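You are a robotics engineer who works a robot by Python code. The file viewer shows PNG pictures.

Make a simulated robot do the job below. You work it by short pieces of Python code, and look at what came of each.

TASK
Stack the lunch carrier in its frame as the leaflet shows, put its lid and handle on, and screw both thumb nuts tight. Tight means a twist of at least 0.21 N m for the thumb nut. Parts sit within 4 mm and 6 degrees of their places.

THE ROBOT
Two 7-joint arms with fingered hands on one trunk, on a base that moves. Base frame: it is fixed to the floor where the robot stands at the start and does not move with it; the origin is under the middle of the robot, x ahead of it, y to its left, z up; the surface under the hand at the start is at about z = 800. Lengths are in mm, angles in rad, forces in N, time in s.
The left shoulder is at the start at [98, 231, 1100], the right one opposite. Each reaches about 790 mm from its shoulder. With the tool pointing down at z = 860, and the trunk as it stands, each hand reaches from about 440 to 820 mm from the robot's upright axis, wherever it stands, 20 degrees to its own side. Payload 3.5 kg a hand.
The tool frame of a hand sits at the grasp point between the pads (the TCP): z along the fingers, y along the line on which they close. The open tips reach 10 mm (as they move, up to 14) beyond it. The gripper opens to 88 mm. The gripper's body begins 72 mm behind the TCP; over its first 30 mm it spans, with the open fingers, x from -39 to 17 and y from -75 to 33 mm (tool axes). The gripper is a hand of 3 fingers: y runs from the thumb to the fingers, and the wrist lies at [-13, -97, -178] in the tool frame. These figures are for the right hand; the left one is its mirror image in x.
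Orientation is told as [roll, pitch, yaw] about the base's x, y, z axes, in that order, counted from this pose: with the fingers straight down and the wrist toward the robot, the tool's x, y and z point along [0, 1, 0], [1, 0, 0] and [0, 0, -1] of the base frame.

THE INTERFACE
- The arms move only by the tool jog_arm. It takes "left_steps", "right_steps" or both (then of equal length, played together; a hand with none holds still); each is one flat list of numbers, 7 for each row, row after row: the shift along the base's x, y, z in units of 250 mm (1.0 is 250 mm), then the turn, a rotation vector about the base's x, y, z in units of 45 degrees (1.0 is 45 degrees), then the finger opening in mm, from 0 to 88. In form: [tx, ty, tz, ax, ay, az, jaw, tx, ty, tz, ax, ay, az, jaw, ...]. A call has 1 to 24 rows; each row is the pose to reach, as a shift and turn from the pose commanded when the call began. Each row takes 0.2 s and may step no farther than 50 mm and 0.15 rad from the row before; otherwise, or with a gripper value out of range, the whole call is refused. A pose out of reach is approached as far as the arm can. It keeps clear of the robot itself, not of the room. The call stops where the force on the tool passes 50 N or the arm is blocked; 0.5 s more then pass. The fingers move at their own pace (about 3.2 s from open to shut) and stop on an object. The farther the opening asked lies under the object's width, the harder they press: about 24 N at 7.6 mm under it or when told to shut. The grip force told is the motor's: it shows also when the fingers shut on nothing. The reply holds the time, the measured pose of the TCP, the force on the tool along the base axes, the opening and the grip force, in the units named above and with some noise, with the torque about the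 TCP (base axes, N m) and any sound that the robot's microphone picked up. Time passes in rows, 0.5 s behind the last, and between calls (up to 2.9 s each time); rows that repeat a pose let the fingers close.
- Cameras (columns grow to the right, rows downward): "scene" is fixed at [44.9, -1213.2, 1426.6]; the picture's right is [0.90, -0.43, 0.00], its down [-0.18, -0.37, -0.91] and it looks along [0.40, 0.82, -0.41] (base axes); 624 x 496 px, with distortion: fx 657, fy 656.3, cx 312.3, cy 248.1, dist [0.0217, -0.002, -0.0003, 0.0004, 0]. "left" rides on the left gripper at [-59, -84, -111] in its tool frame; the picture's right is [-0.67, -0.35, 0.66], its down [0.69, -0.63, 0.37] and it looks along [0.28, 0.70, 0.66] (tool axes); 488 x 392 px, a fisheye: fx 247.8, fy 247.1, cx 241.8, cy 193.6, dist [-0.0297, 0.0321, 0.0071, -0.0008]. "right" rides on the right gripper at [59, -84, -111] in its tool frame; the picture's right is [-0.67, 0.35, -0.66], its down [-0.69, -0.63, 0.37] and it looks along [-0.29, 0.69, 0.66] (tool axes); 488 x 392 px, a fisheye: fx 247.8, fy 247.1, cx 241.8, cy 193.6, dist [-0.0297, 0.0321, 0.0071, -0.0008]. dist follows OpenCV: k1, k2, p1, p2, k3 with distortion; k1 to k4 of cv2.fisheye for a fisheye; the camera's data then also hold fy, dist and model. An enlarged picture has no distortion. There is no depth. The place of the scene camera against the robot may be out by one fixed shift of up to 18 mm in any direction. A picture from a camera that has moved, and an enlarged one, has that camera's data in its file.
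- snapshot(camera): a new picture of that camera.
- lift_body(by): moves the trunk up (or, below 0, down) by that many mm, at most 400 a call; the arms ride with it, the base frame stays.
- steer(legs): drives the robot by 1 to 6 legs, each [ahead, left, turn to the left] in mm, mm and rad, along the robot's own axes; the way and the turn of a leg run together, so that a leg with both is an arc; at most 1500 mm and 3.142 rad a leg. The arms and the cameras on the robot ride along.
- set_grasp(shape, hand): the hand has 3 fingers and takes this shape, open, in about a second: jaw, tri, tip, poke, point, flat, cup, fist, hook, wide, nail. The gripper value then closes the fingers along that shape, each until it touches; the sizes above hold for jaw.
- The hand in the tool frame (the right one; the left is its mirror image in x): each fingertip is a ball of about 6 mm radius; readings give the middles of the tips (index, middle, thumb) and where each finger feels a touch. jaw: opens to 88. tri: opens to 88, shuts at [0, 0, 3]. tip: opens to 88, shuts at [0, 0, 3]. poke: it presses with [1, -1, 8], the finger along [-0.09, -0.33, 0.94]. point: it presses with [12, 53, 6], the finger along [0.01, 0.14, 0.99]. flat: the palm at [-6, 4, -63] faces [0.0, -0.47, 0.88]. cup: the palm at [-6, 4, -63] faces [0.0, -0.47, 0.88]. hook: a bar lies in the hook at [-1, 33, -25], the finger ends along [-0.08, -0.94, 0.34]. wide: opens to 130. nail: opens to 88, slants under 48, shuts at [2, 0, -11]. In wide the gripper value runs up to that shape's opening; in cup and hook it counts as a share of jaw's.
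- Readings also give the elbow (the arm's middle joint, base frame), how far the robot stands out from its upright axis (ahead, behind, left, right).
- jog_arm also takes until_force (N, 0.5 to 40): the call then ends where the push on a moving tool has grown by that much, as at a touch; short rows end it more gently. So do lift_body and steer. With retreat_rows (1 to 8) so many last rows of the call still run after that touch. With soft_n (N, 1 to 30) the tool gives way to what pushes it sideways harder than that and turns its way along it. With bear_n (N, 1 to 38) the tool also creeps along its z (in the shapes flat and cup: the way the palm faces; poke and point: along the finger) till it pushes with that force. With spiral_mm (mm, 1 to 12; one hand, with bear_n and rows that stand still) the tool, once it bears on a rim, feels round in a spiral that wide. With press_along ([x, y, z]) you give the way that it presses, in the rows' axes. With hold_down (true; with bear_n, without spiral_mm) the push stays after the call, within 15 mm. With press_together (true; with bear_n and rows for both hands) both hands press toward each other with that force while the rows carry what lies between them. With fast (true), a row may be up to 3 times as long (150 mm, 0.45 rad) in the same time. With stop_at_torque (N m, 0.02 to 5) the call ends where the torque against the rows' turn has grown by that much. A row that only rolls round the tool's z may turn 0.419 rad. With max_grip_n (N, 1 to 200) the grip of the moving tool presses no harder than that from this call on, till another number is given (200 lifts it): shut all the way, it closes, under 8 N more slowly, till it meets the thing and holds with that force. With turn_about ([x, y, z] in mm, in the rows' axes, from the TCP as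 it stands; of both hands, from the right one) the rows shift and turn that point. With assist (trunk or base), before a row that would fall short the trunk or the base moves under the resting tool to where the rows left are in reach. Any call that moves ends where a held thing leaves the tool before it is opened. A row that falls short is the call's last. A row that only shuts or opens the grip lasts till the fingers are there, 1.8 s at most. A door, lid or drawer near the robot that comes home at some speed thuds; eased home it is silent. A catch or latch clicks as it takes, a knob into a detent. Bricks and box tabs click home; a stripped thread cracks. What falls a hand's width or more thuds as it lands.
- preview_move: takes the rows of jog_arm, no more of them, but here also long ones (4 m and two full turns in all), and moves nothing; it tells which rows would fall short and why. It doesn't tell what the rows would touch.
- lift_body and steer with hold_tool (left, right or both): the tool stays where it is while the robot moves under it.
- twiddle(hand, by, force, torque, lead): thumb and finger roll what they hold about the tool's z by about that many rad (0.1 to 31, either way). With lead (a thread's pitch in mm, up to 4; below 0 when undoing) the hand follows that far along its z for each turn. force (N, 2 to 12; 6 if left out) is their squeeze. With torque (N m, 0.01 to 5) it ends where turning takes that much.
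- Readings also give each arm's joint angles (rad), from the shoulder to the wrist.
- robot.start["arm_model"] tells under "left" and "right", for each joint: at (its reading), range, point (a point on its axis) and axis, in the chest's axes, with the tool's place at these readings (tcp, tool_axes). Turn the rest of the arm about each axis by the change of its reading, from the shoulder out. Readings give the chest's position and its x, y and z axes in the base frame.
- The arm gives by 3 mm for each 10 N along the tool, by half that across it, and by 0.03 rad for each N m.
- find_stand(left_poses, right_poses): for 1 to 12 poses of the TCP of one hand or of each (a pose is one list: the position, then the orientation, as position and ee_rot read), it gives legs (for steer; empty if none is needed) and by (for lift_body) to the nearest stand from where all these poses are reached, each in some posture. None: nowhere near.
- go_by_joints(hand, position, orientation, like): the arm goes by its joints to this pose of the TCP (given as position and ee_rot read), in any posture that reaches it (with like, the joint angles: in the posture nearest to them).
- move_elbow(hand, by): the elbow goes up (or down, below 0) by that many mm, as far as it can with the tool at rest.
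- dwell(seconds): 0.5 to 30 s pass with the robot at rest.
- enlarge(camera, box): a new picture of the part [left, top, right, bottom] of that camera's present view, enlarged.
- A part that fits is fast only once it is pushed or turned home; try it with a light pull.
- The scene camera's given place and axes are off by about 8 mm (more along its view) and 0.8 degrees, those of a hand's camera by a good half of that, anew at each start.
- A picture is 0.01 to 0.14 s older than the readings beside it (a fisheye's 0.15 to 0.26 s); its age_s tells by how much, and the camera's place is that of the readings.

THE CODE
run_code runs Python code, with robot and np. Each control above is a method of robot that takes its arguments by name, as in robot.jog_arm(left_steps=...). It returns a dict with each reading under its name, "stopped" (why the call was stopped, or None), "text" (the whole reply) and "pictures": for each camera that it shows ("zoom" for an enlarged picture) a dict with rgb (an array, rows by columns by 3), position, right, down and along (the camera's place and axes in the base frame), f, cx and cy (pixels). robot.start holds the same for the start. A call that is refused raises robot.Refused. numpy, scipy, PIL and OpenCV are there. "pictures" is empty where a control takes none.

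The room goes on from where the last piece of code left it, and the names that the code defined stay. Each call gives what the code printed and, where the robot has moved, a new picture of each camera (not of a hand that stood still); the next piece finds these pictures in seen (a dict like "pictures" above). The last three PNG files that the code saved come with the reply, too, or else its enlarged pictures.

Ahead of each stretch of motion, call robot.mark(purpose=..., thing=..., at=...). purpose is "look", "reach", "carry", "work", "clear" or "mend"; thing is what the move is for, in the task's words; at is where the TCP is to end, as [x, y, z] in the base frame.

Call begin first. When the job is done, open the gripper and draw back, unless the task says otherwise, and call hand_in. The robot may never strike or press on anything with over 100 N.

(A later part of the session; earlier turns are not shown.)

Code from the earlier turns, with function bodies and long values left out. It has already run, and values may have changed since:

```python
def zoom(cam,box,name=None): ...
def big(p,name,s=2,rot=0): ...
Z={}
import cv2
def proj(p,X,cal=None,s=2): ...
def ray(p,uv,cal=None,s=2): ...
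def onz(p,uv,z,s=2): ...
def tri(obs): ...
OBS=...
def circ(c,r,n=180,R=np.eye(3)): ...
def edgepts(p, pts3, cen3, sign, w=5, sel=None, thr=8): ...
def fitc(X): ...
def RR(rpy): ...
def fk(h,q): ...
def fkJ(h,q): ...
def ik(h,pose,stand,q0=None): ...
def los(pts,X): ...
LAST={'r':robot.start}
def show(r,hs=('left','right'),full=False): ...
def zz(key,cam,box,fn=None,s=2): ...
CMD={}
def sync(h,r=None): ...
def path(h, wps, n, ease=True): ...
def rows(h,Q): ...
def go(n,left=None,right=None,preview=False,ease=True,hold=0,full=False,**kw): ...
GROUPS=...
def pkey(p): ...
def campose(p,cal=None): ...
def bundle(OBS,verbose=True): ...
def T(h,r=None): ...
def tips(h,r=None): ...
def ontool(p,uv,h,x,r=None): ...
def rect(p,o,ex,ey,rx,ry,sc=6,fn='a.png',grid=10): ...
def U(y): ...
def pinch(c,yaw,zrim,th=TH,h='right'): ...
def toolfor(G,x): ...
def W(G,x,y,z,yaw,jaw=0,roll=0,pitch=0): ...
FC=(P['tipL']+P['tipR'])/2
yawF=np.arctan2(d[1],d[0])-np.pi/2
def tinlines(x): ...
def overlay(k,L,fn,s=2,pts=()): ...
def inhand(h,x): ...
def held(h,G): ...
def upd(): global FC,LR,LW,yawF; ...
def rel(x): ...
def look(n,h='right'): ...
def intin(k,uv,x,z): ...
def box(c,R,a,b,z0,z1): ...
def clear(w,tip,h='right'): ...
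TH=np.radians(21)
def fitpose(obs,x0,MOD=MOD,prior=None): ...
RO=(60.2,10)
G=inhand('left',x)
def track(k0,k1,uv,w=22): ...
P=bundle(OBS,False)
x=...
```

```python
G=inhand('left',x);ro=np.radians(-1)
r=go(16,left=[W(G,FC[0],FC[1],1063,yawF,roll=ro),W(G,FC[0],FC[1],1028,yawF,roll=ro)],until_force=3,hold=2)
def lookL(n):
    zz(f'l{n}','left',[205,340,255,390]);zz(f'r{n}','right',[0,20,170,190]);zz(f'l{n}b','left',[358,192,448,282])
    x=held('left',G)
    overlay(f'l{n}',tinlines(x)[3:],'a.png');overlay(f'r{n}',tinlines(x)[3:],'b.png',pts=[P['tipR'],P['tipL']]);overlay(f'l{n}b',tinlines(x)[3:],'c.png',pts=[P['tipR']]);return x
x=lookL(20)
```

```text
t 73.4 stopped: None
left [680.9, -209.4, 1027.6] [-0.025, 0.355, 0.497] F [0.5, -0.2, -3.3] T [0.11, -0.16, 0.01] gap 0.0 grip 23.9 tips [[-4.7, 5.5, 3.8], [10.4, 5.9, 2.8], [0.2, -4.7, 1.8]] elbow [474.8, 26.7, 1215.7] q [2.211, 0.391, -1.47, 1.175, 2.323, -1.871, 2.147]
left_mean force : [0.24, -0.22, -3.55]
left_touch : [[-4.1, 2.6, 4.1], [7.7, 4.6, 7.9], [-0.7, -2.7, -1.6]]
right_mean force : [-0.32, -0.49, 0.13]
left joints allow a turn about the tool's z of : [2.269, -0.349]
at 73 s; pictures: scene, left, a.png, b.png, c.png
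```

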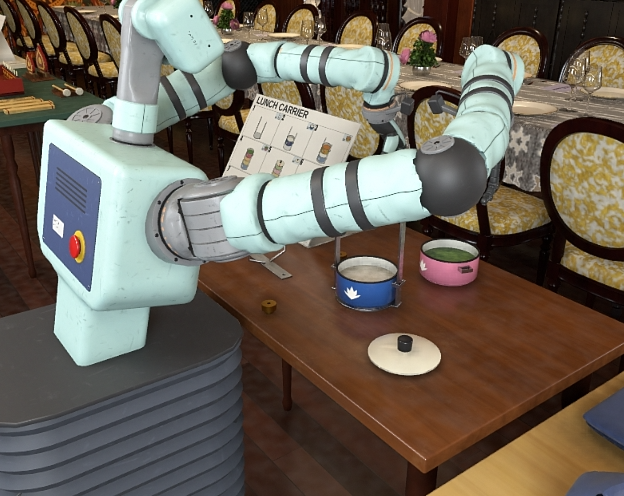

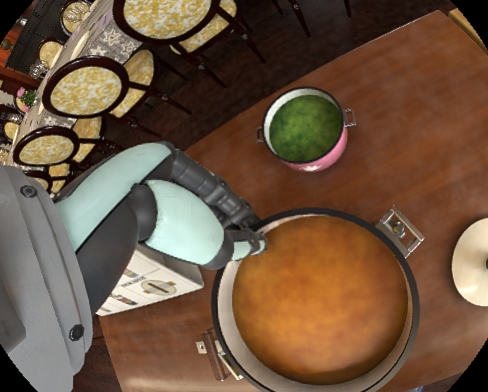

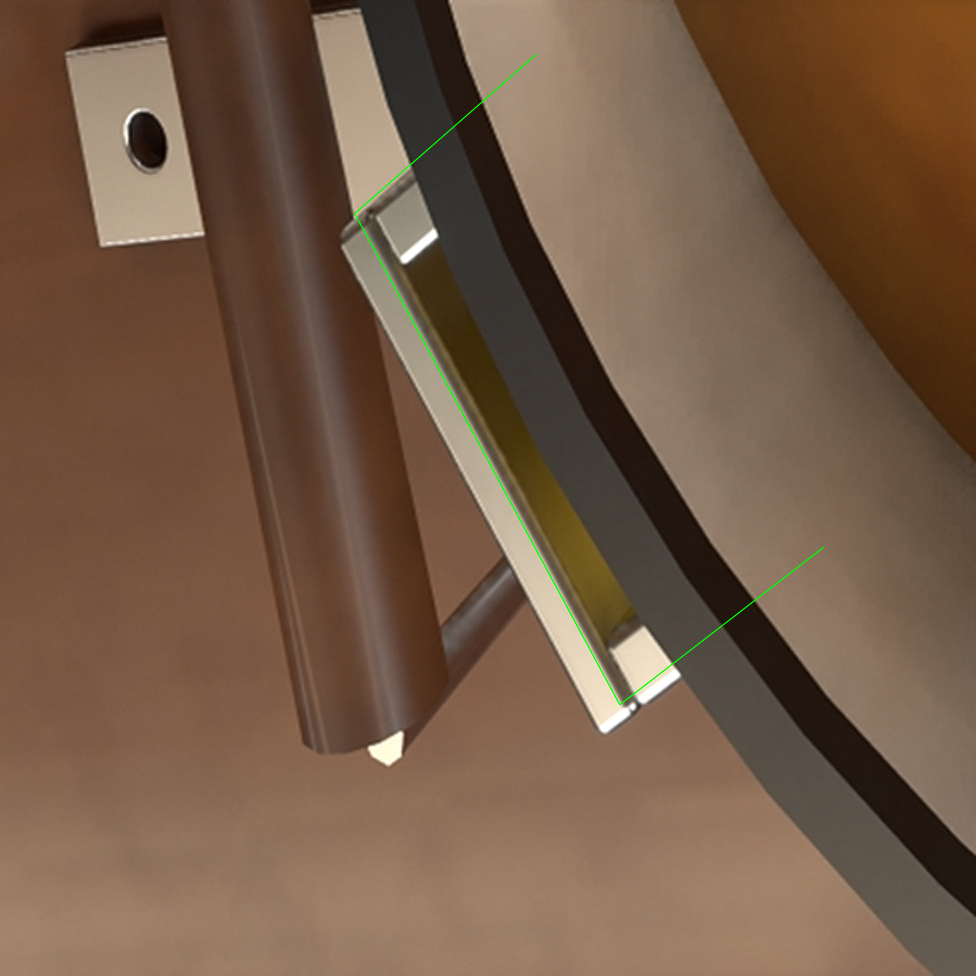

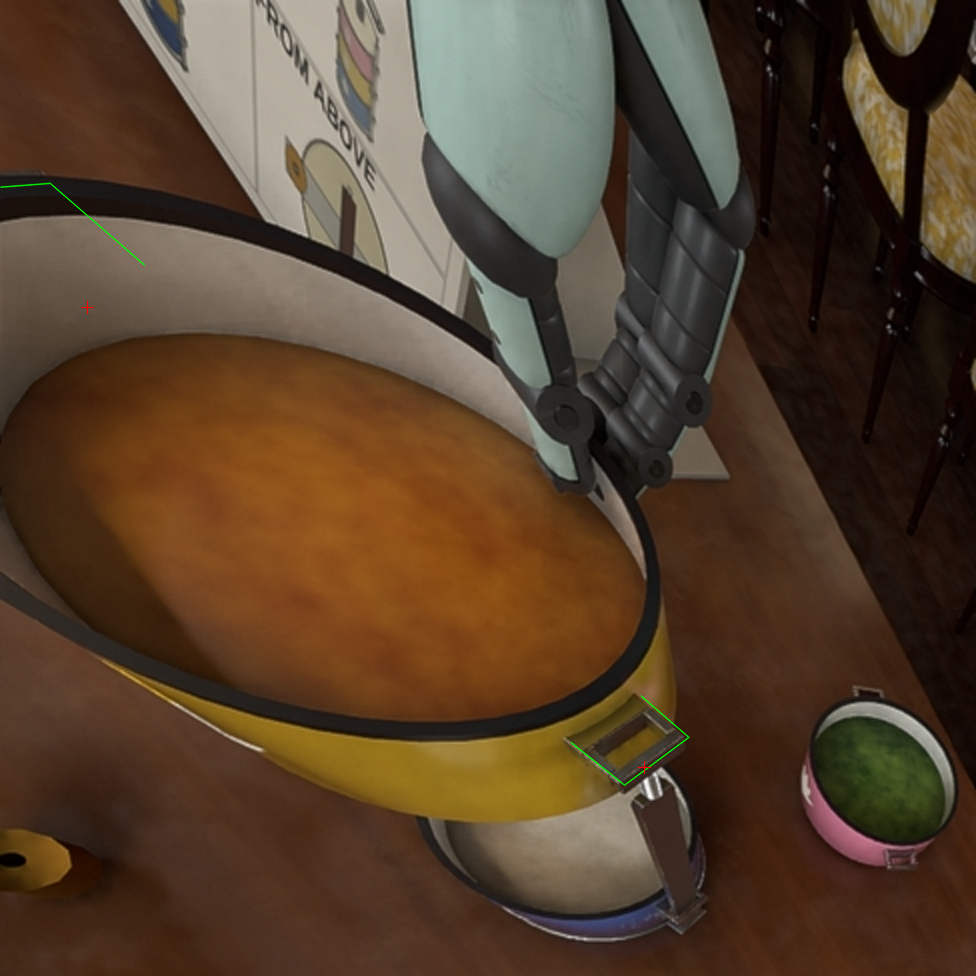

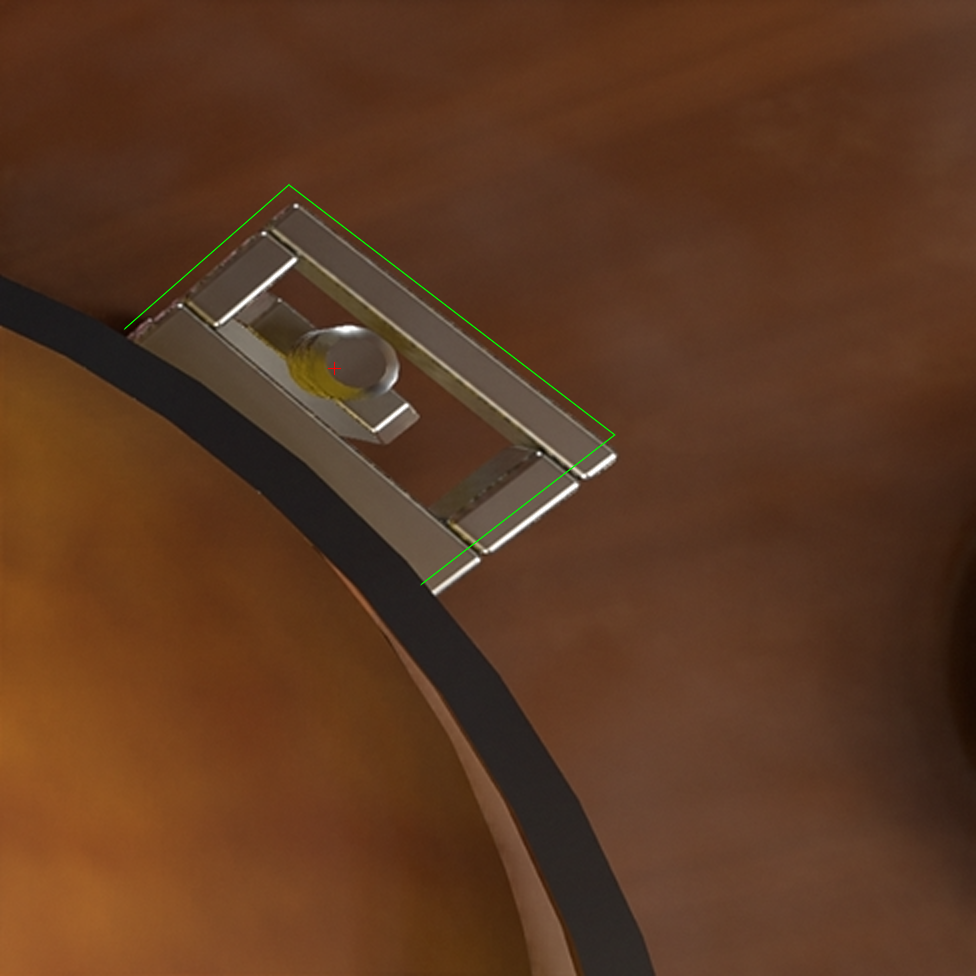

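```python
OBS['tipR']+=[('l20b',(360,361))];OBS['H1'].append(('l20',(145,140)));OBS['c3'].append(('l20',(101,246)));OBS['nut1'].append(('r20',(12,860)));OBS['leaf'].append(('r20',(729,477)))
OBS['tipR']+=[('r20',(645,768))]
OBS['t20a']=[('l20b',(295,202)),('r20',(686,739))];OBS['t20b']=[('l20b',(619,458)),('r20',(621,786))]
import io,contextlib
def qb():
    global P
    with contextlib.redirect_stdout(io.StringIO()):P=bundle(OBS,False)
    upd()
qb()
x=fitpose([('l20b','3',(295,202)),('l20b','4',(619,458)),('l20','1',(340,243)),('l20','2',(603,735)),('r20','3',(686,739)),('r20','4',(621,786))],x);rel(x)
print(intin('l20b',(360,361),x,-14.5))
```

```text
[ 629.01 -238.83 1014.82] 32.47828365143851 136.15300597105866
fit [ 628.13 -237.48 1027.71] [ 0.45 -0.36 32.08] [0.15 0.33 0.16 0.14 0.24 0.05]
studs in tin frame [ -0.52  66.35 -13.42] [  0.41 -69.79 -12.33]
[  0.24 -70.5  -14.5 ]
at 73 s; pictures: none, as the robot has not moved
```

```python
def V(y):return np.array([-np.sin(y),np.cos(y),0])
x20=x.copy();x[:3]+=0.4*V(yawF)
G=inhand('left',x)
r=go(4,left=[W(G,FC[0],FC[1],1024.5,yawF,roll=x[3],pitch=x[4])],hold=2)
x=lookL(21)
```

```text
t 74.7 stopped: None
left [681.1, -211.1, 1024.2] [-0.03, 0.358, 0.503] F [0.5, 0.8, -3.5] T [0.09, -0.15, -0.01] gap 0.0 grip 23.8 tips [[-4.7, 5.5, 3.8], [10.4, 5.9, 2.8], [0.2, -4.7, 1.8]] elbow [476.0, 22.5, 1215.6] q [2.208, 0.386, -1.471, 1.168, 2.32, -1.864, 2.152]
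left_mean force : [0.03, 0.08, -3.55]
left_touch : [[-4.0, 2.6, 4.0], [7.3, 3.8, 8.2], [-1.1, -3.4, -2.9]]
right_mean force : [0.04, 0.02, 0.01]
left joints allow a turn about the tool's z of : [2.269, -0.349]
at 75 s; pictures: scene, a.png, b.png, c.png
```

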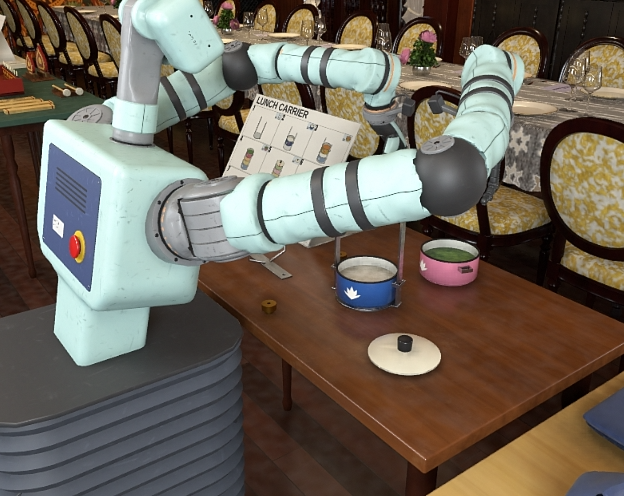

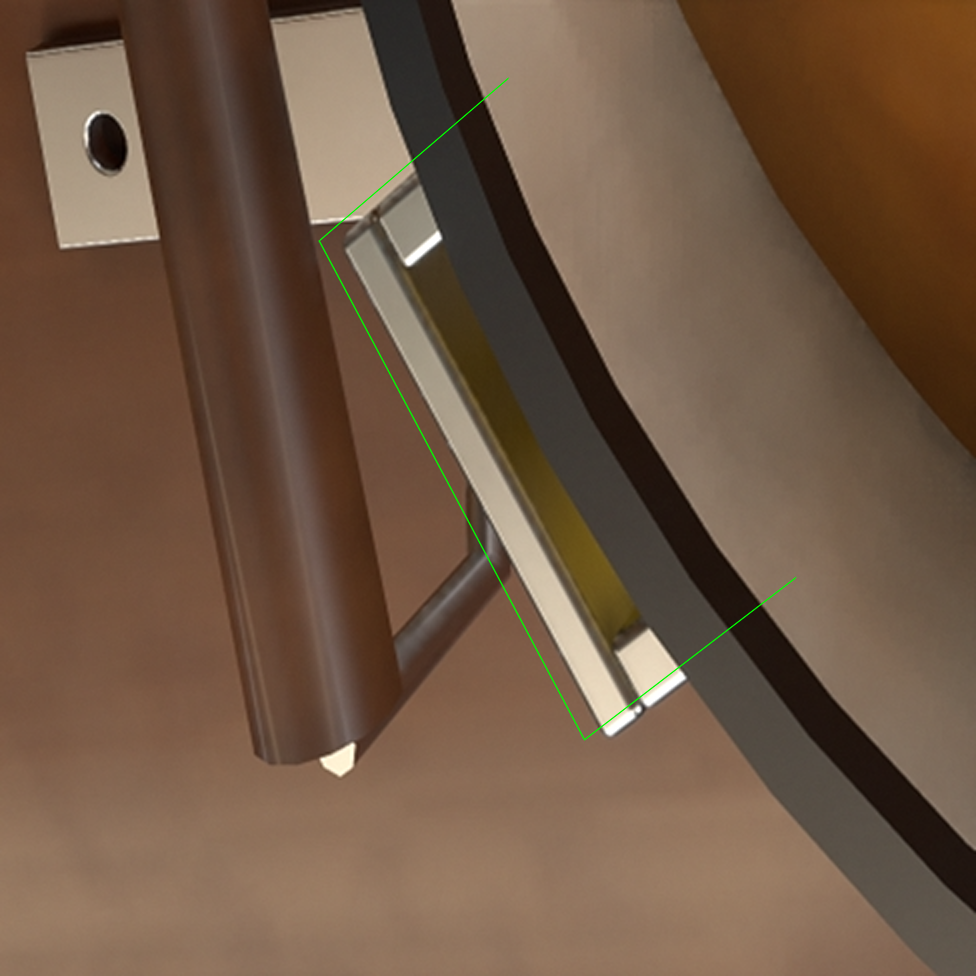

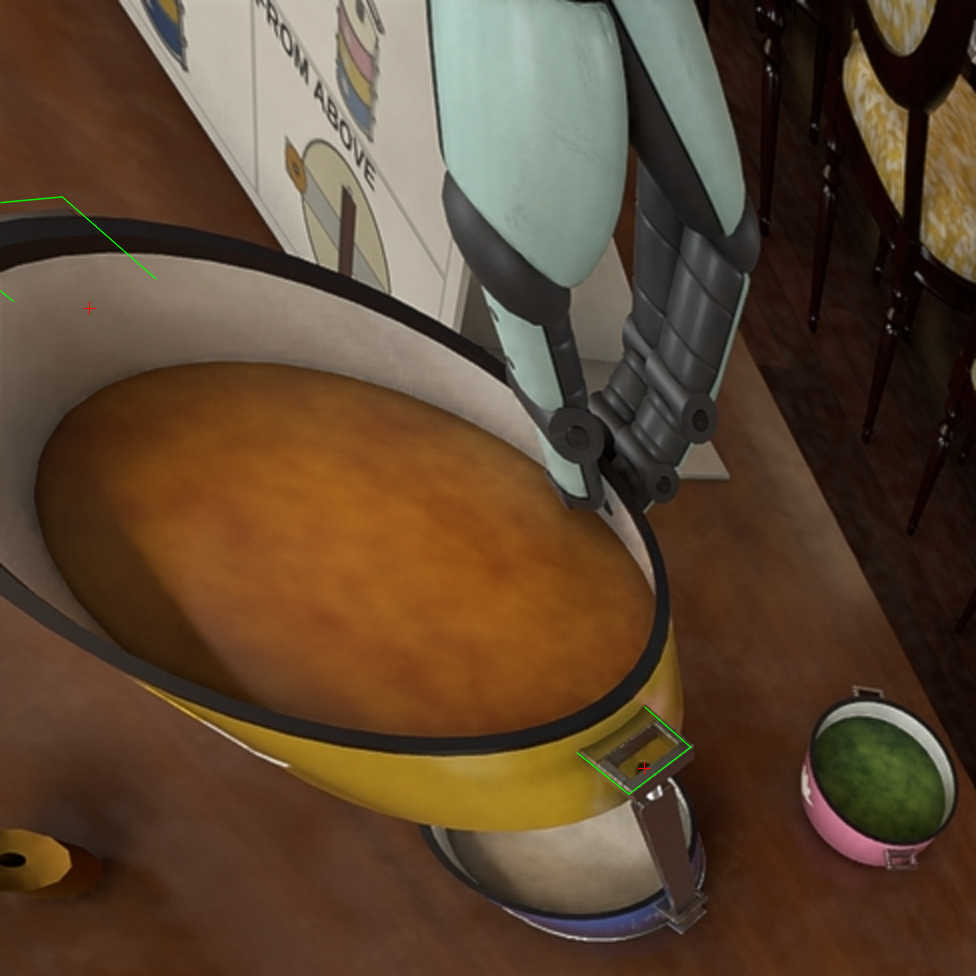

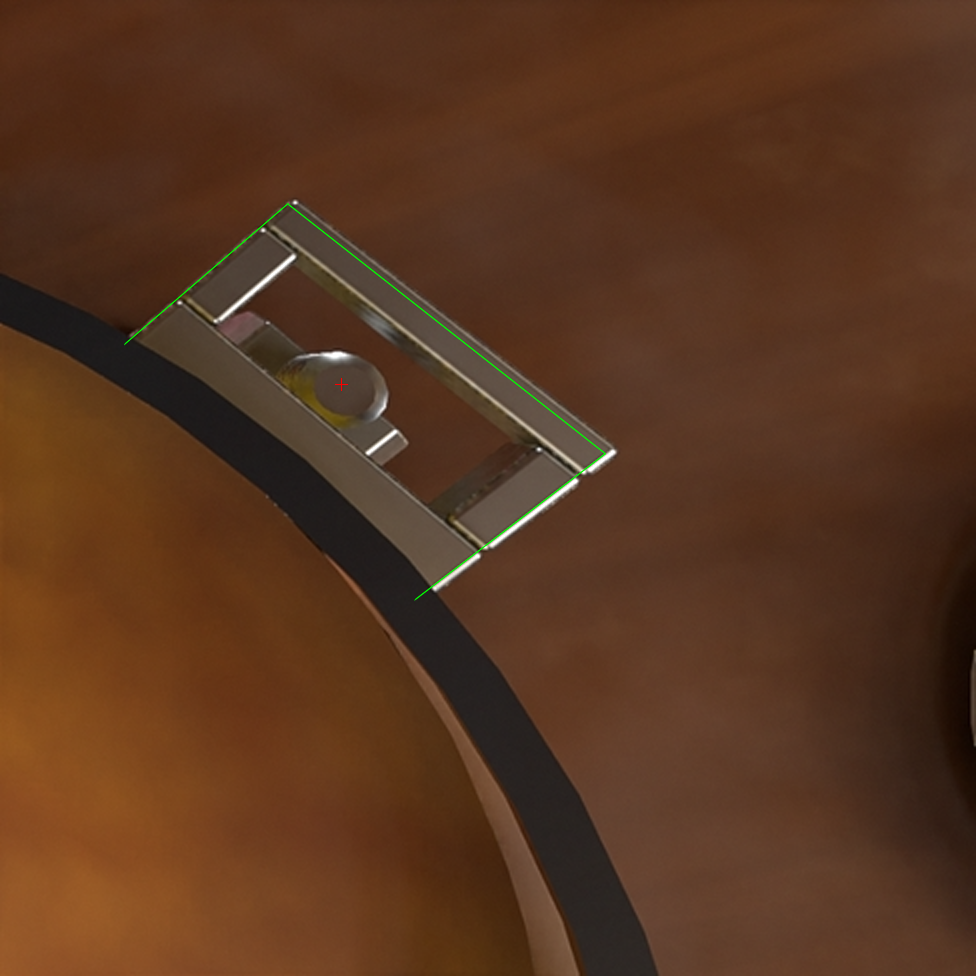

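```python
print(intin('l20b',(346,392),x20,-10))
ro,pi_=x20[3],x20[4]
r=go(6,left=[W(G,FC[0],FC[1],985,yawF,roll=ro,pitch=pi_)],until_force=3,ease=False)
x=lookL(22)
xB=fitpose([('s15','3',(873,712)),('s15','4',(833,745)),('s15','2',(346,611)),('s15','e',(493,848))]+[('s15',RO,u) for u in [(590,532),(383,615),(820,648)]]+[('r15',RO,u) for u in [(490,659),(385,740)]],np.r_[FC[:2],853,0,0,yawF],prior=np.array([10,10,2,.002,.002,1]));rel(xB)
```

```text
[ -0.36 -67.48 -10.  ]
t 76.7 stopped: None
left [681.3, -210.2, 984.2] [-0.029, 0.355, 0.503] F [1.3, -0.6, -3.5] T [0.09, -0.17, 0.02] gap 0.0 grip 24.0 tips [[-4.7, 5.5, 3.8], [10.4, 5.9, 2.8], [0.2, -4.7, 1.8]] elbow [479.8, 30.3, 1194.8] q [2.145, 0.379, -1.494, 1.223, 2.231, -1.789, 2.166]
left_touch : [[-3.9, 2.6, 4.2], [7.0, 3.4, 7.8], [-0.6, -3.0, -2.4]]
left joints allow a turn about the tool's z of : [2.269, -0.524]
fit [ 627.51 -240.29  853.5 ] [-0.08 -0.04 32.27] [0.48 0.5  0.55 0.27 0.24 0.15 1.55 0.61 0.46 0.1  0.24]
studs in tin frame [  1.9   68.27 161.41] [  2.4  -67.88 161.23]
at 77 s; pictures: scene, left, a.png, b.png, c.png
```

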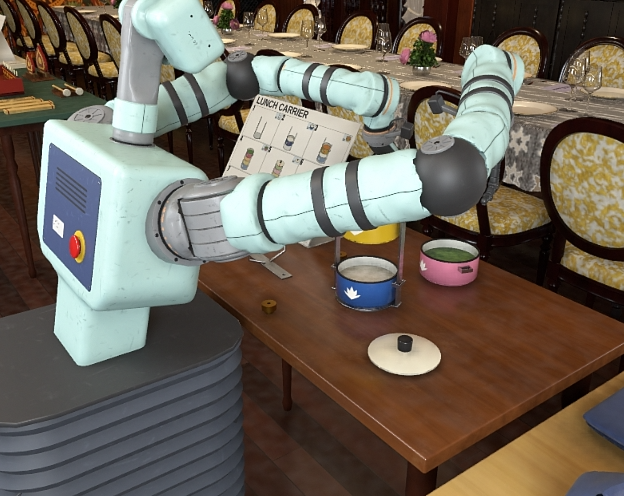

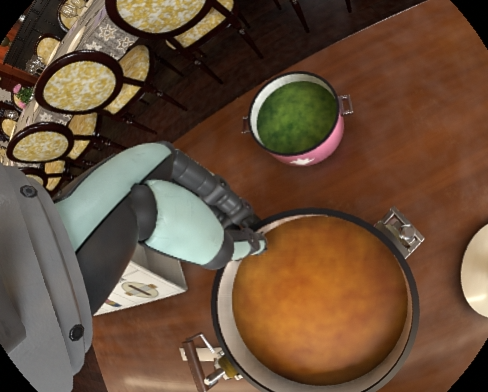

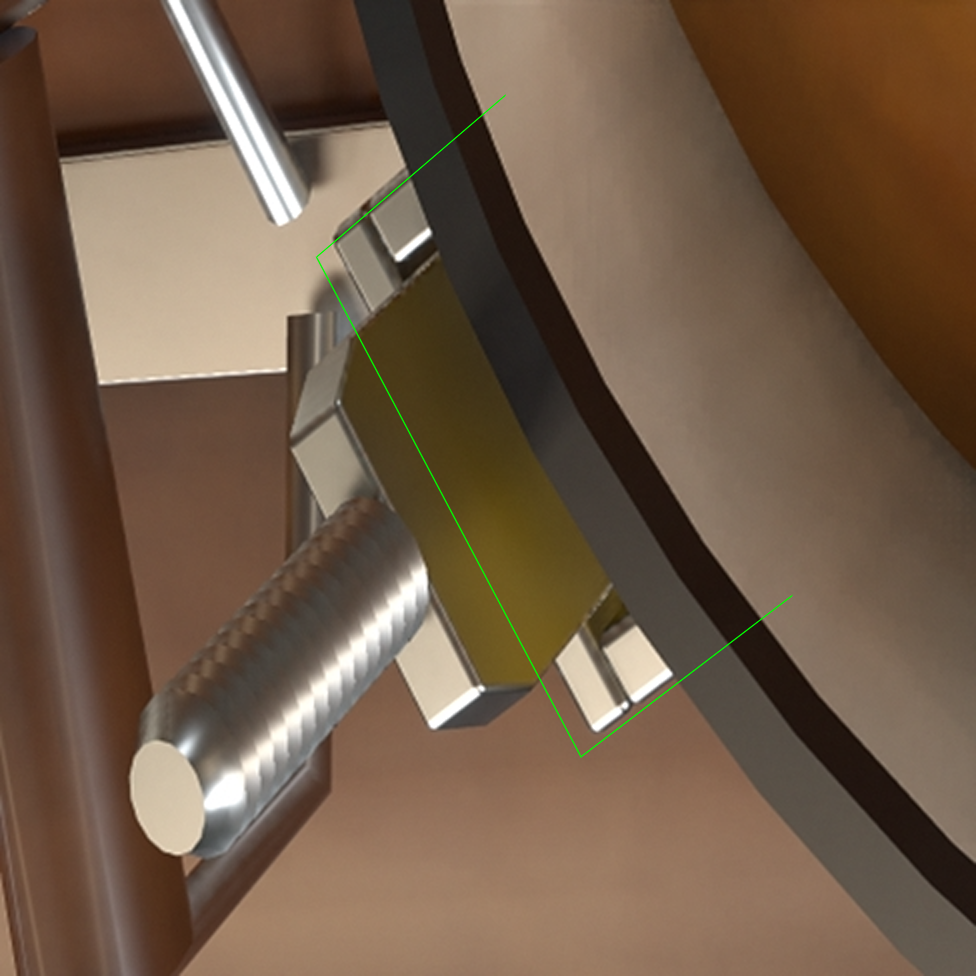

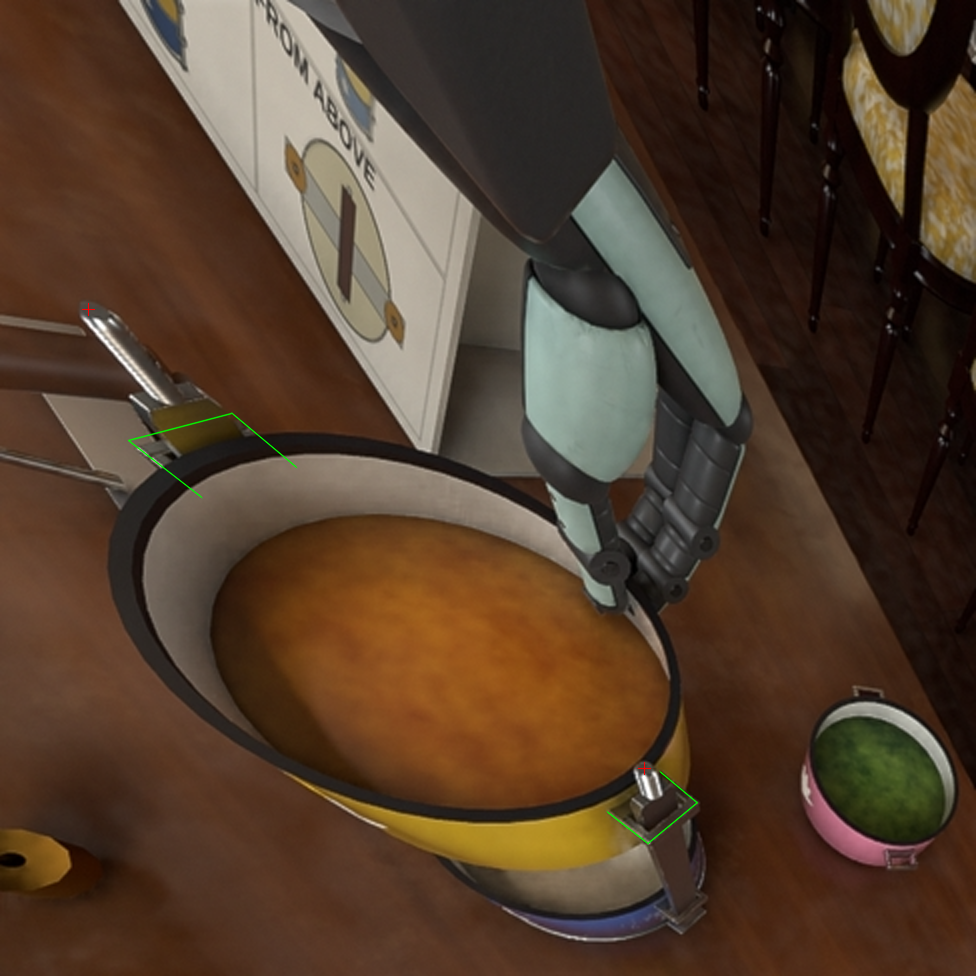

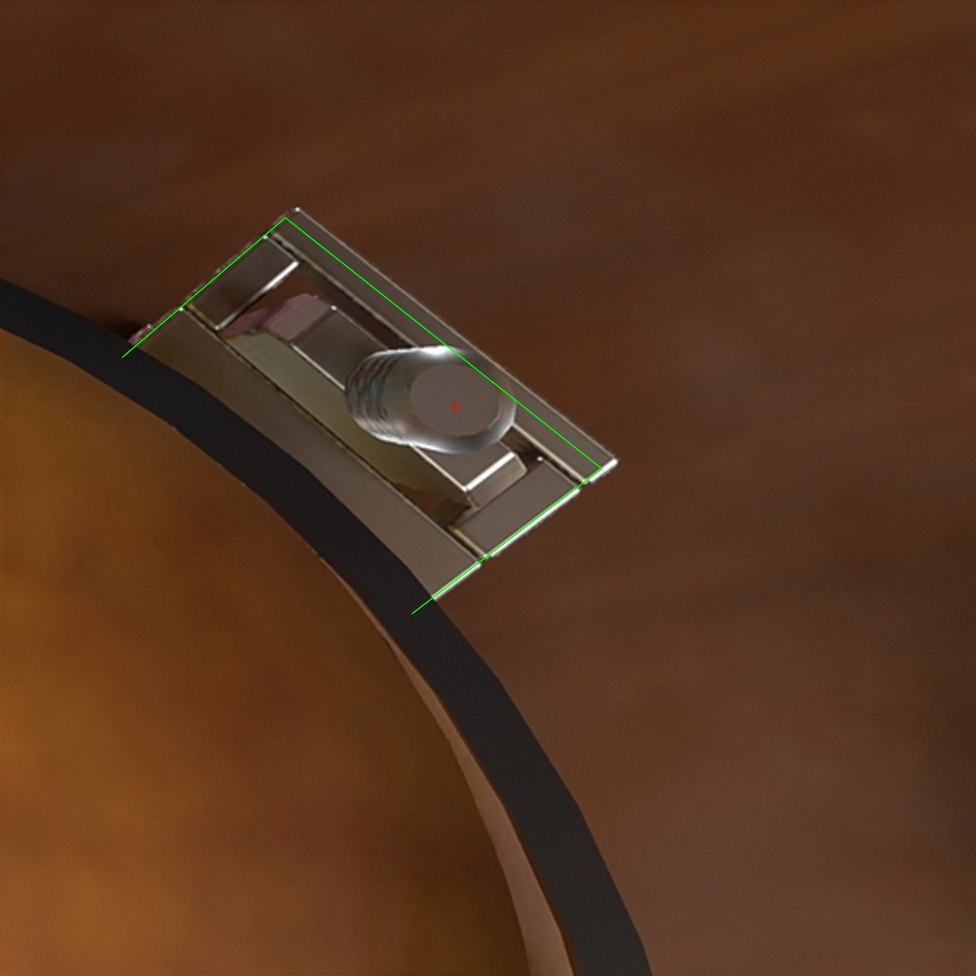

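```python
OBS['tipR']+=[('l22b',(456,399))];OBS['tipL']+=[('l22',(168,797)),('r22',(89,308))]
f=FC-1.2*U(yawF)
r=go(14,left=[W(G,f[0],f[1],925,yawF,roll=ro),W(G,f[0],f[1],900,yawF,roll=ro)],until_force=4,ease=False)
print(held('left',G))
zz('s23','scene',[315,215,425,315],'a.png');zz('r23','right',[0,50,140,190],'b.png');
```

```text
t 80.8 stopped: stopped in row 14 (left hand): the force on the tool changed by as much as was asked; the commanded pose now lies on the row's line, as far along as the tool got
left [679.8, -211.4, 904.9] [-0.025, 0.363, 0.504] F [0.6, -0.1, -3.3] T [0.1, -0.23, 0.0] gap 0.0 grip 23.9 tips [[-4.7, 5.5, 3.8], [10.4, 5.9, 2.8], [0.2, -4.7, 1.8]] elbow [494.4, 30.8, 1150.5] q [2.014, 0.34, -1.545, 1.271, 2.063, -1.658, 2.18]
left_touch : [[-3.7, 3.2, 4.1], [7.5, 3.9, 6.5], [-1.0, -2.6, -3.2]]
left joints allow a turn about the tool's z of : [2.269, -0.524]
stopped in row 14 (left hand) : the force on the tool changed by as much as was asked; the commanded pose now lies on the row's line, as far along as the tool got
[ 626.92 -238.37  905.75    0.01    0.      0.57]
at 81 s; pictures: scene, left, a.png, b.png
```

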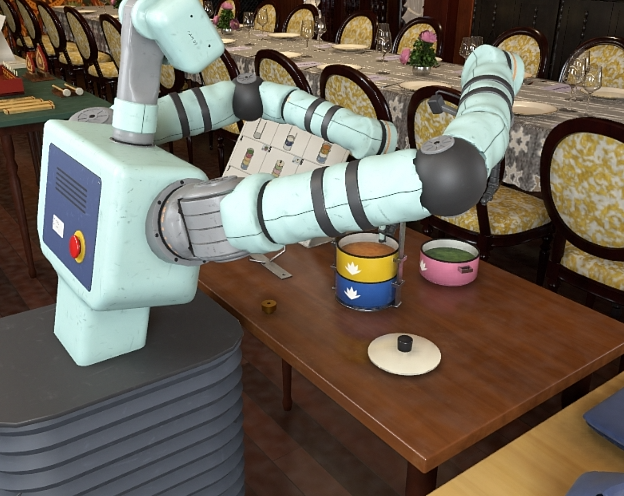

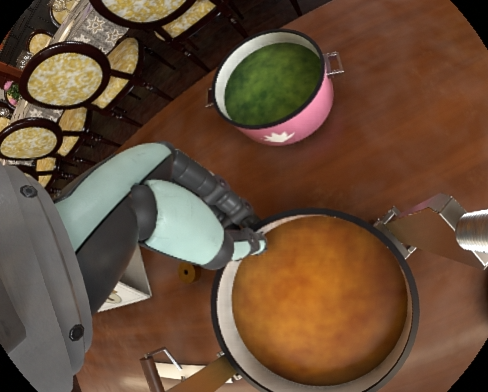

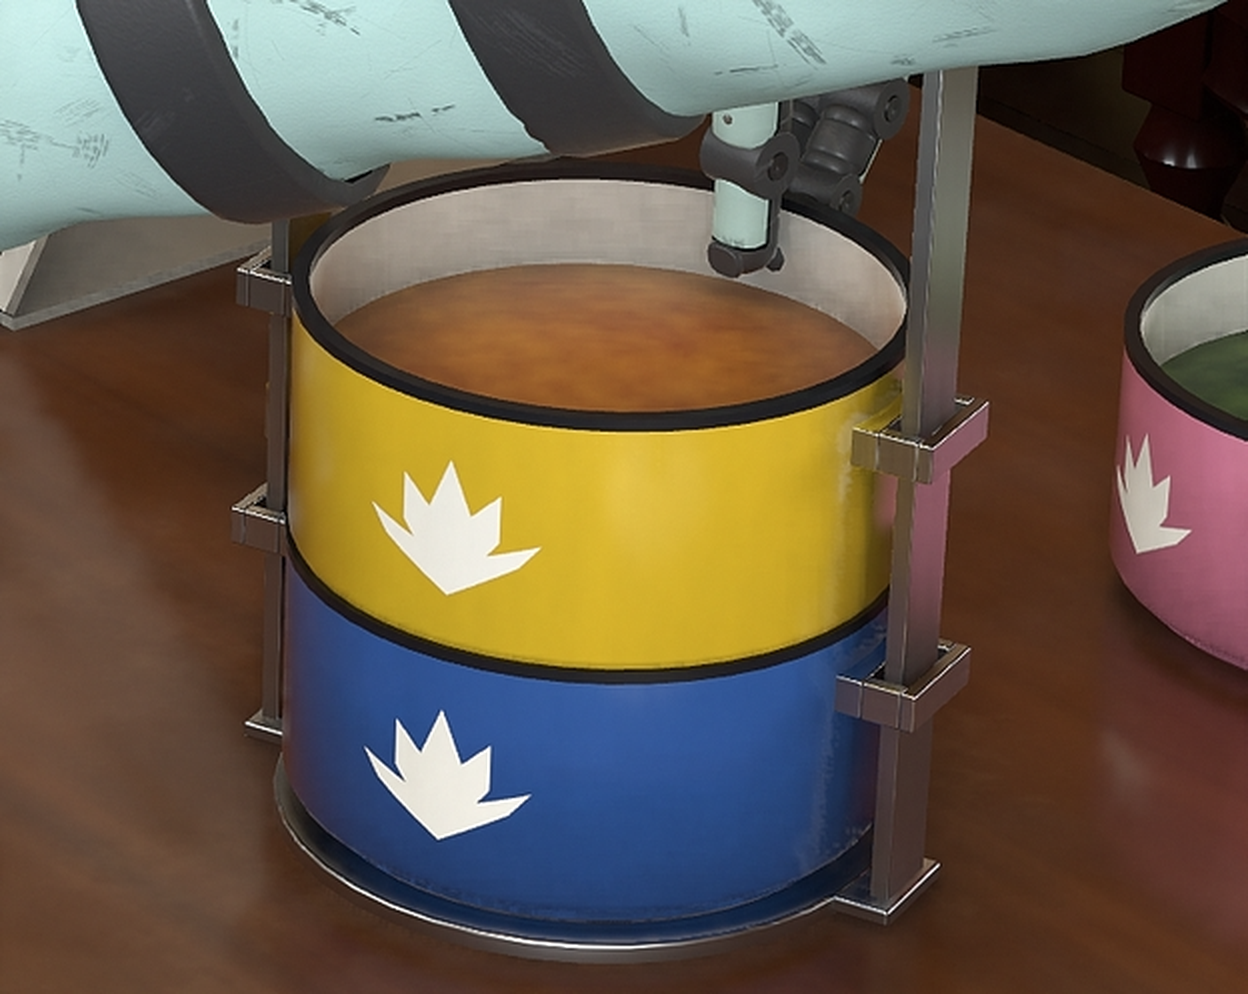

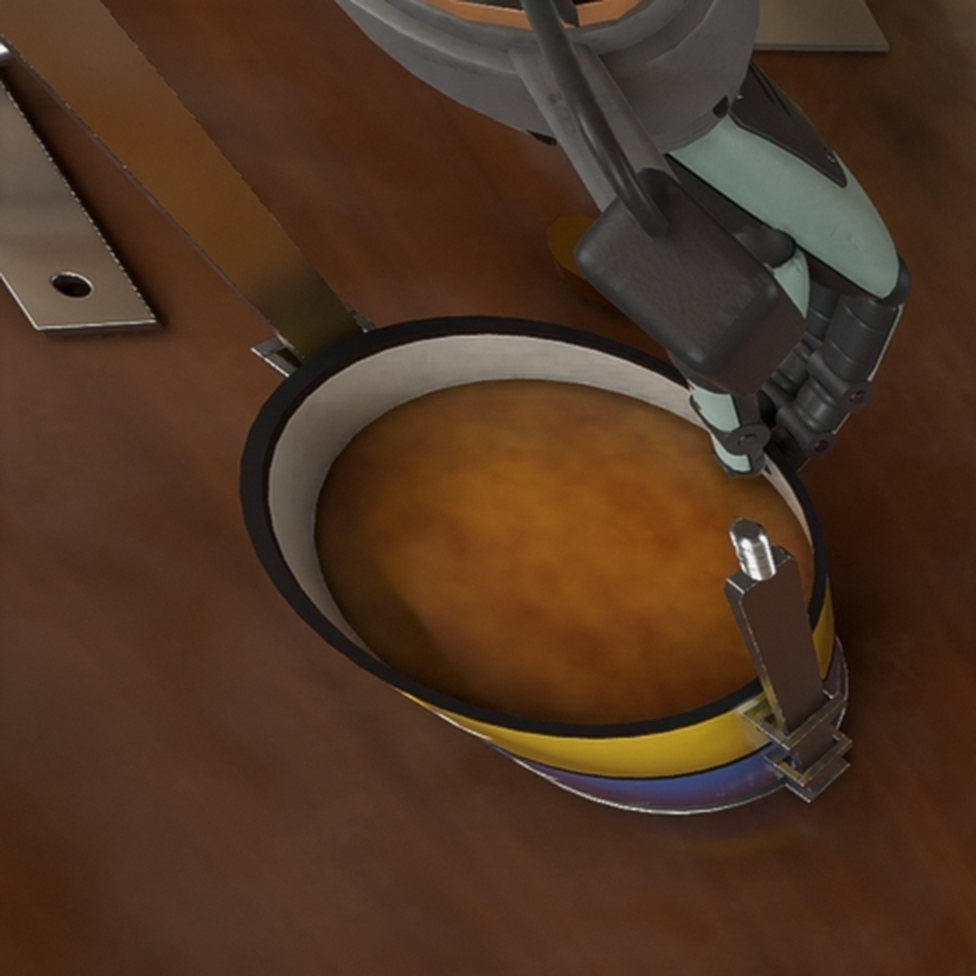

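```python
zz('l23p','left',[195,15,355,175],'a.png');zz('r23p','right',[145,50,235,140],'b.png')
p=CMD['left'][0].copy();a=CMD['left'][1].copy()
robot.mark(purpose='clear',thing='yellow tin',at=[596,-135,1080])
r=go(1,left=[[p[0],p[1],p[2]-.7,*a,20]],hold=4,ease=False)
wl=[[p[0]+2,p[1]+1,960,*a,20],[p[0]-5,p[1]+8,1045,0,a[1],a[2]-.05,20],[596,-135,1080,0,.1,-.82,20]]
go(20,left=wl,preview=True)
```

```text
t 83.0 stopped: None
left [679.0, -210.8, 903.9] [-0.025, 0.365, 0.504] F [0.3, -0.6, -0.7] T [-0.02, 0.0, -0.02] gap 20.9 grip 0.1 tips [[-4.4, 16.9, 3.0], [8.8, 16.3, 2.1], [0.6, -15.9, 2.2]] elbow [494.7, 32.3, 1154.7] q [2.012, 0.34, -1.545, 1.269, 2.063, -1.658, 2.18]
left_mean force : [0.11, -0.19, 0.01]
right_mean force : [-0.25, 0.37, 0.12]
left joints allow a turn about the tool's z of : [2.269, -0.524]
every row is in reach
left fingertips at the last pose, as now bent (base frame): [[603.0, -150.0, 1076.0], [613.0, -141.0, 1076.0], [585.0, -124.0, 1080.0]]
at 83 s; pictures: scene, left, a.png, b.png
```

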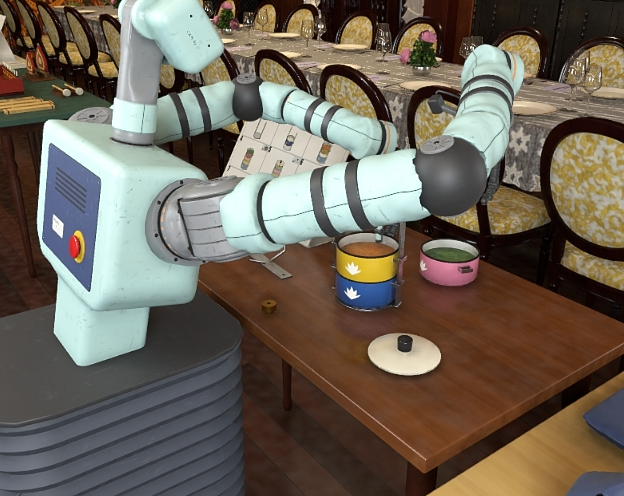

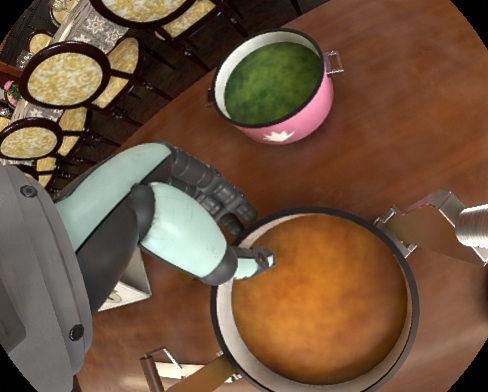

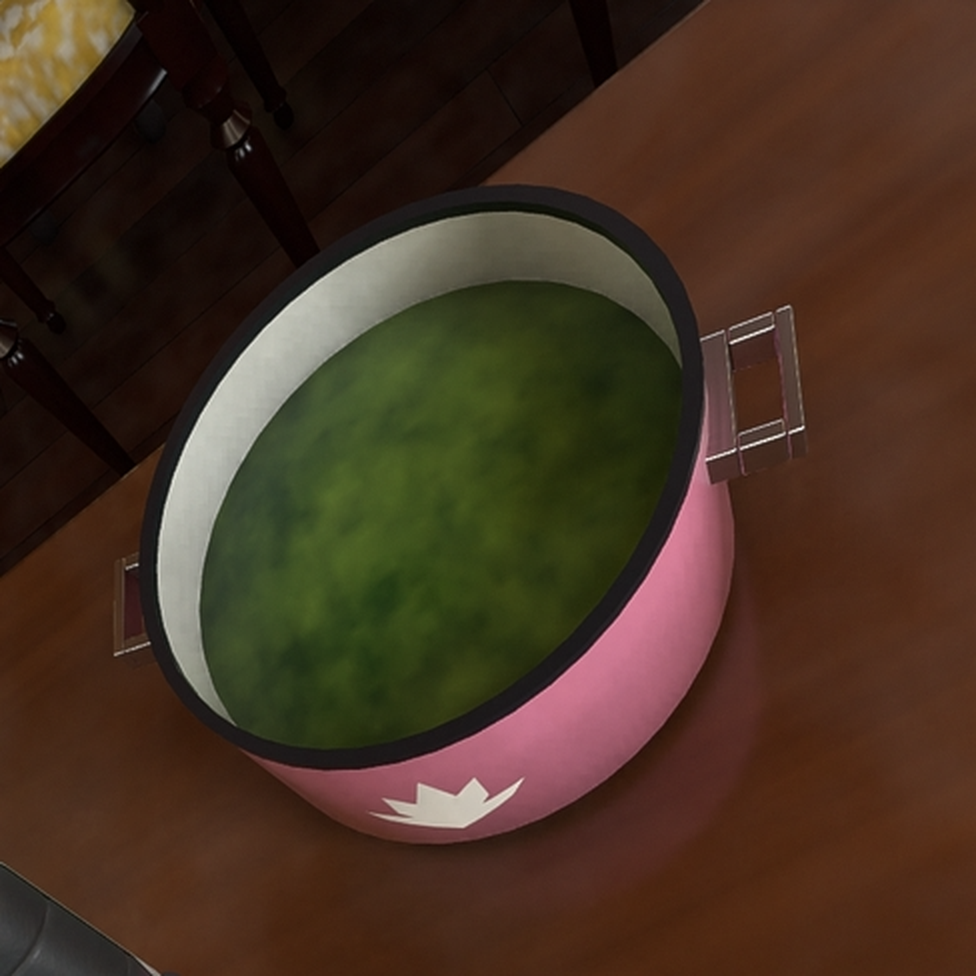

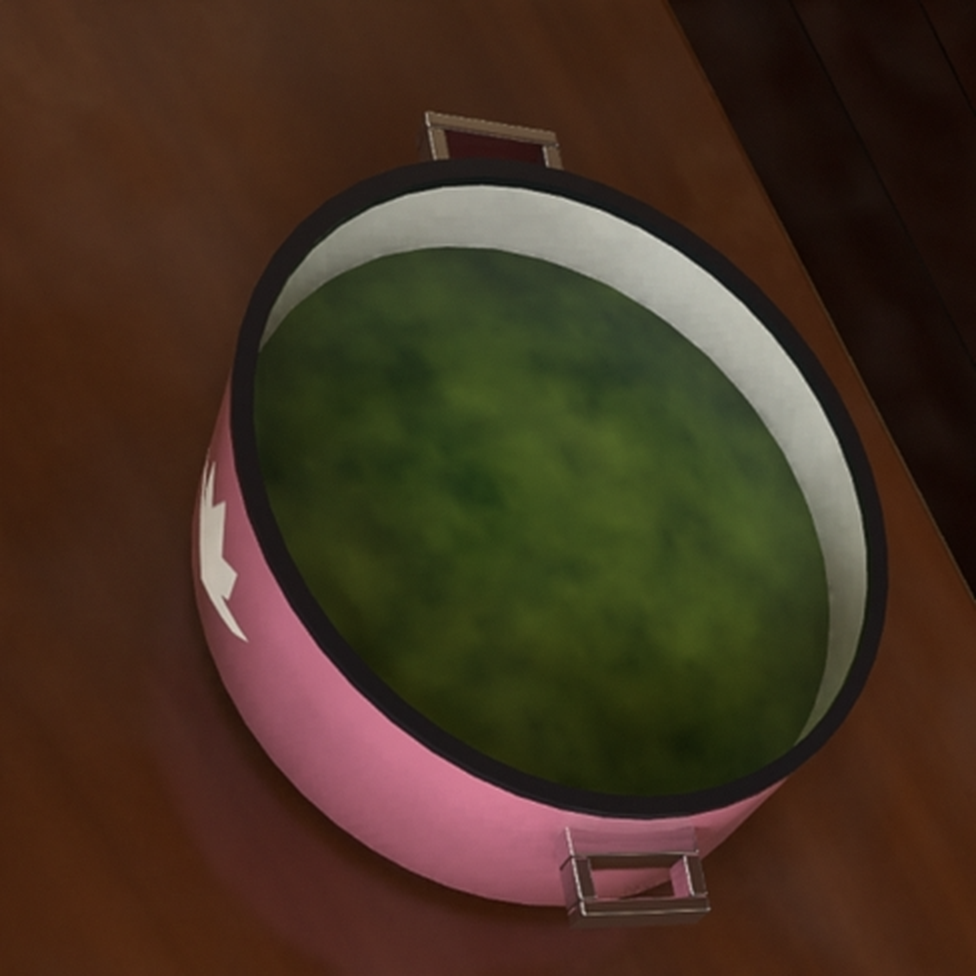

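```python
OBS['p1']+=[('l23p',(804,428)),('r23p',(579,915))];OBS['p2']+=[('l23p',(792,305)),('r23p',(711,910))]
OBS['p3']=[('l23p',(116,559)),('r23p',(556,131))];OBS['p4']=[('l23p',(113,656)),('r23p',(426,110))];GROUPS[0]+=['p3','p4']
qb()
PK=np.mean([P['p%d'%i] for i in (1,2,3,4)],0);d=P['p3']+P['p4']-P['p1']-P['p2'];yawP=np.arctan2(d[1],d[0])-np.pi/2;gP=pinch(PK,yawP,860,TH);print(PK,yawP,gP)
r=go(20,left=wl)
robot.mark(purpose='reach',thing='pink tin',at=[float(v) for v in gP])
r=robot.steer(legs=[[-6,10,0.22]]);show(r);print(r['robot x, y, heading']);sync('left');sync('right')
wr=[[850,-245,985,0,TH,.15,22],[gP[0],gP[1],878,0,TH,yawP,22],[*gP,0,TH,yawP,22]]
go(18,right=wr,preview=True)
b=r['robot x, y, heading'];q=r['right_joint angles']
for w in path('right',wr,9):
    q,e,pts=ik('right',w[:6],(b[0]-2,b[1]+2,b[2]+.004,0),q)
    seg=np.vstack([np.linspace(pts[1],pts[3],20),np.linspace(pts[3],pts[5],20)]);print(w[:3],round(e,1),pts[3],np.linalg.norm(seg-P['tipR'],axis=1).min())
```

```text
[ 629.07 -238.97 1014.74] 32.38011953688983 136.21544702195587
[ 830.21 -229.56  849.7 ] -0.154397813869094 [ 889.31 -237.75  850.02]
t 87.4 stopped: None
left [595.9, -134.3, 1080.0] [-0.001, 0.094, -0.821] F [-0.1, 1.1, 0.4] T [0.01, 0.03, -0.02] gap 20.9 grip 0.0 tips [[-4.4, 16.9, 3.0], [8.8, 16.3, 2.1], [0.6, -15.9, 2.2]] elbow [450.2, 180.2, 1155.9] q [1.843, 0.822, -0.894, 1.829, 2.152, -1.731, 0.986]
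left joints allow a turn about the tool's z of : [1.047, -1.92]
t 88.7 stopped: None
left [558.6, -30.6, 1080.3] [-0.001, 0.099, -0.6] F [-0.4, -0.3, -0.2] T [0.03, -0.01, 0.01] gap 20.9 grip 0.0 tips [[-4.4, 16.9, 3.0], [8.8, 16.3, 2.1], [0.6, -15.9, 2.2]] elbow [349.1, 244.1, 1160.5] q [1.845, 0.819, -0.897, 1.826, 2.155, -1.735, 0.986]
right [743.3, -280.7, 1052.8] [0.003, 0.364, 0.717] F [0.9, 0.0, -0.1] T [0.0, -0.02, -0.03] gap 21.3 grip 0.0 tips [[4.9, 16.0, 2.9], [-9.5, 16.0, 3.1], [0.2, -15.6, 2.4]] elbow [566.5, -536.6, 1184.9] q [1.855, 1.457, -1.246, 1.632, 2.372, -1.847, 0.906]
[134.7, -210.4, 0.409]
every row is in reach
right fingertips at the last pose, as now bent (base frame): [[902.0, -233.0, 842.0], [900.0, -248.0, 842.0], [872.0, -234.0, 855.0]]
[ 757.32 -275.55 1049.62] 0.0 [ 570.48 -521.4  1182.22] 228.03436657838355
[ 780.17 -267.22 1041.39] 0.0 [ 580.23 -504.33 1179.23] 219.11250929599095
[ 807.8  -257.49 1025.77] 0.0 [ 591.34 -482.3  1173.11] 204.66975044452295
[ 834.92 -248.85 1002.75] 0.0 [ 601.46 -459.01 1163.31] 185.80432431897398
[ 857.22 -243.51  974.44] 0.0 [ 609.1  -438.6  1150.55] 164.82367723507141
[ 876.72 -239.88  936.24] 0.1 [ 615.44 -418.12 1132.19] 138.28379032793924
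[ 887.65 -238.02  897.78] 0.0 [ 618.92 -403.5  1112.52] 112.99067403767552
[ 889.31 -237.75  868.42] 0.0 [ 619.88 -399.94 1097.85] 96.48956360624273
[ 889.31 -237.75  850.02] 0.0 [ 620.09 -398.3  1088.55] 86.89806865150925
at 89 s; pictures: scene, right, left
```

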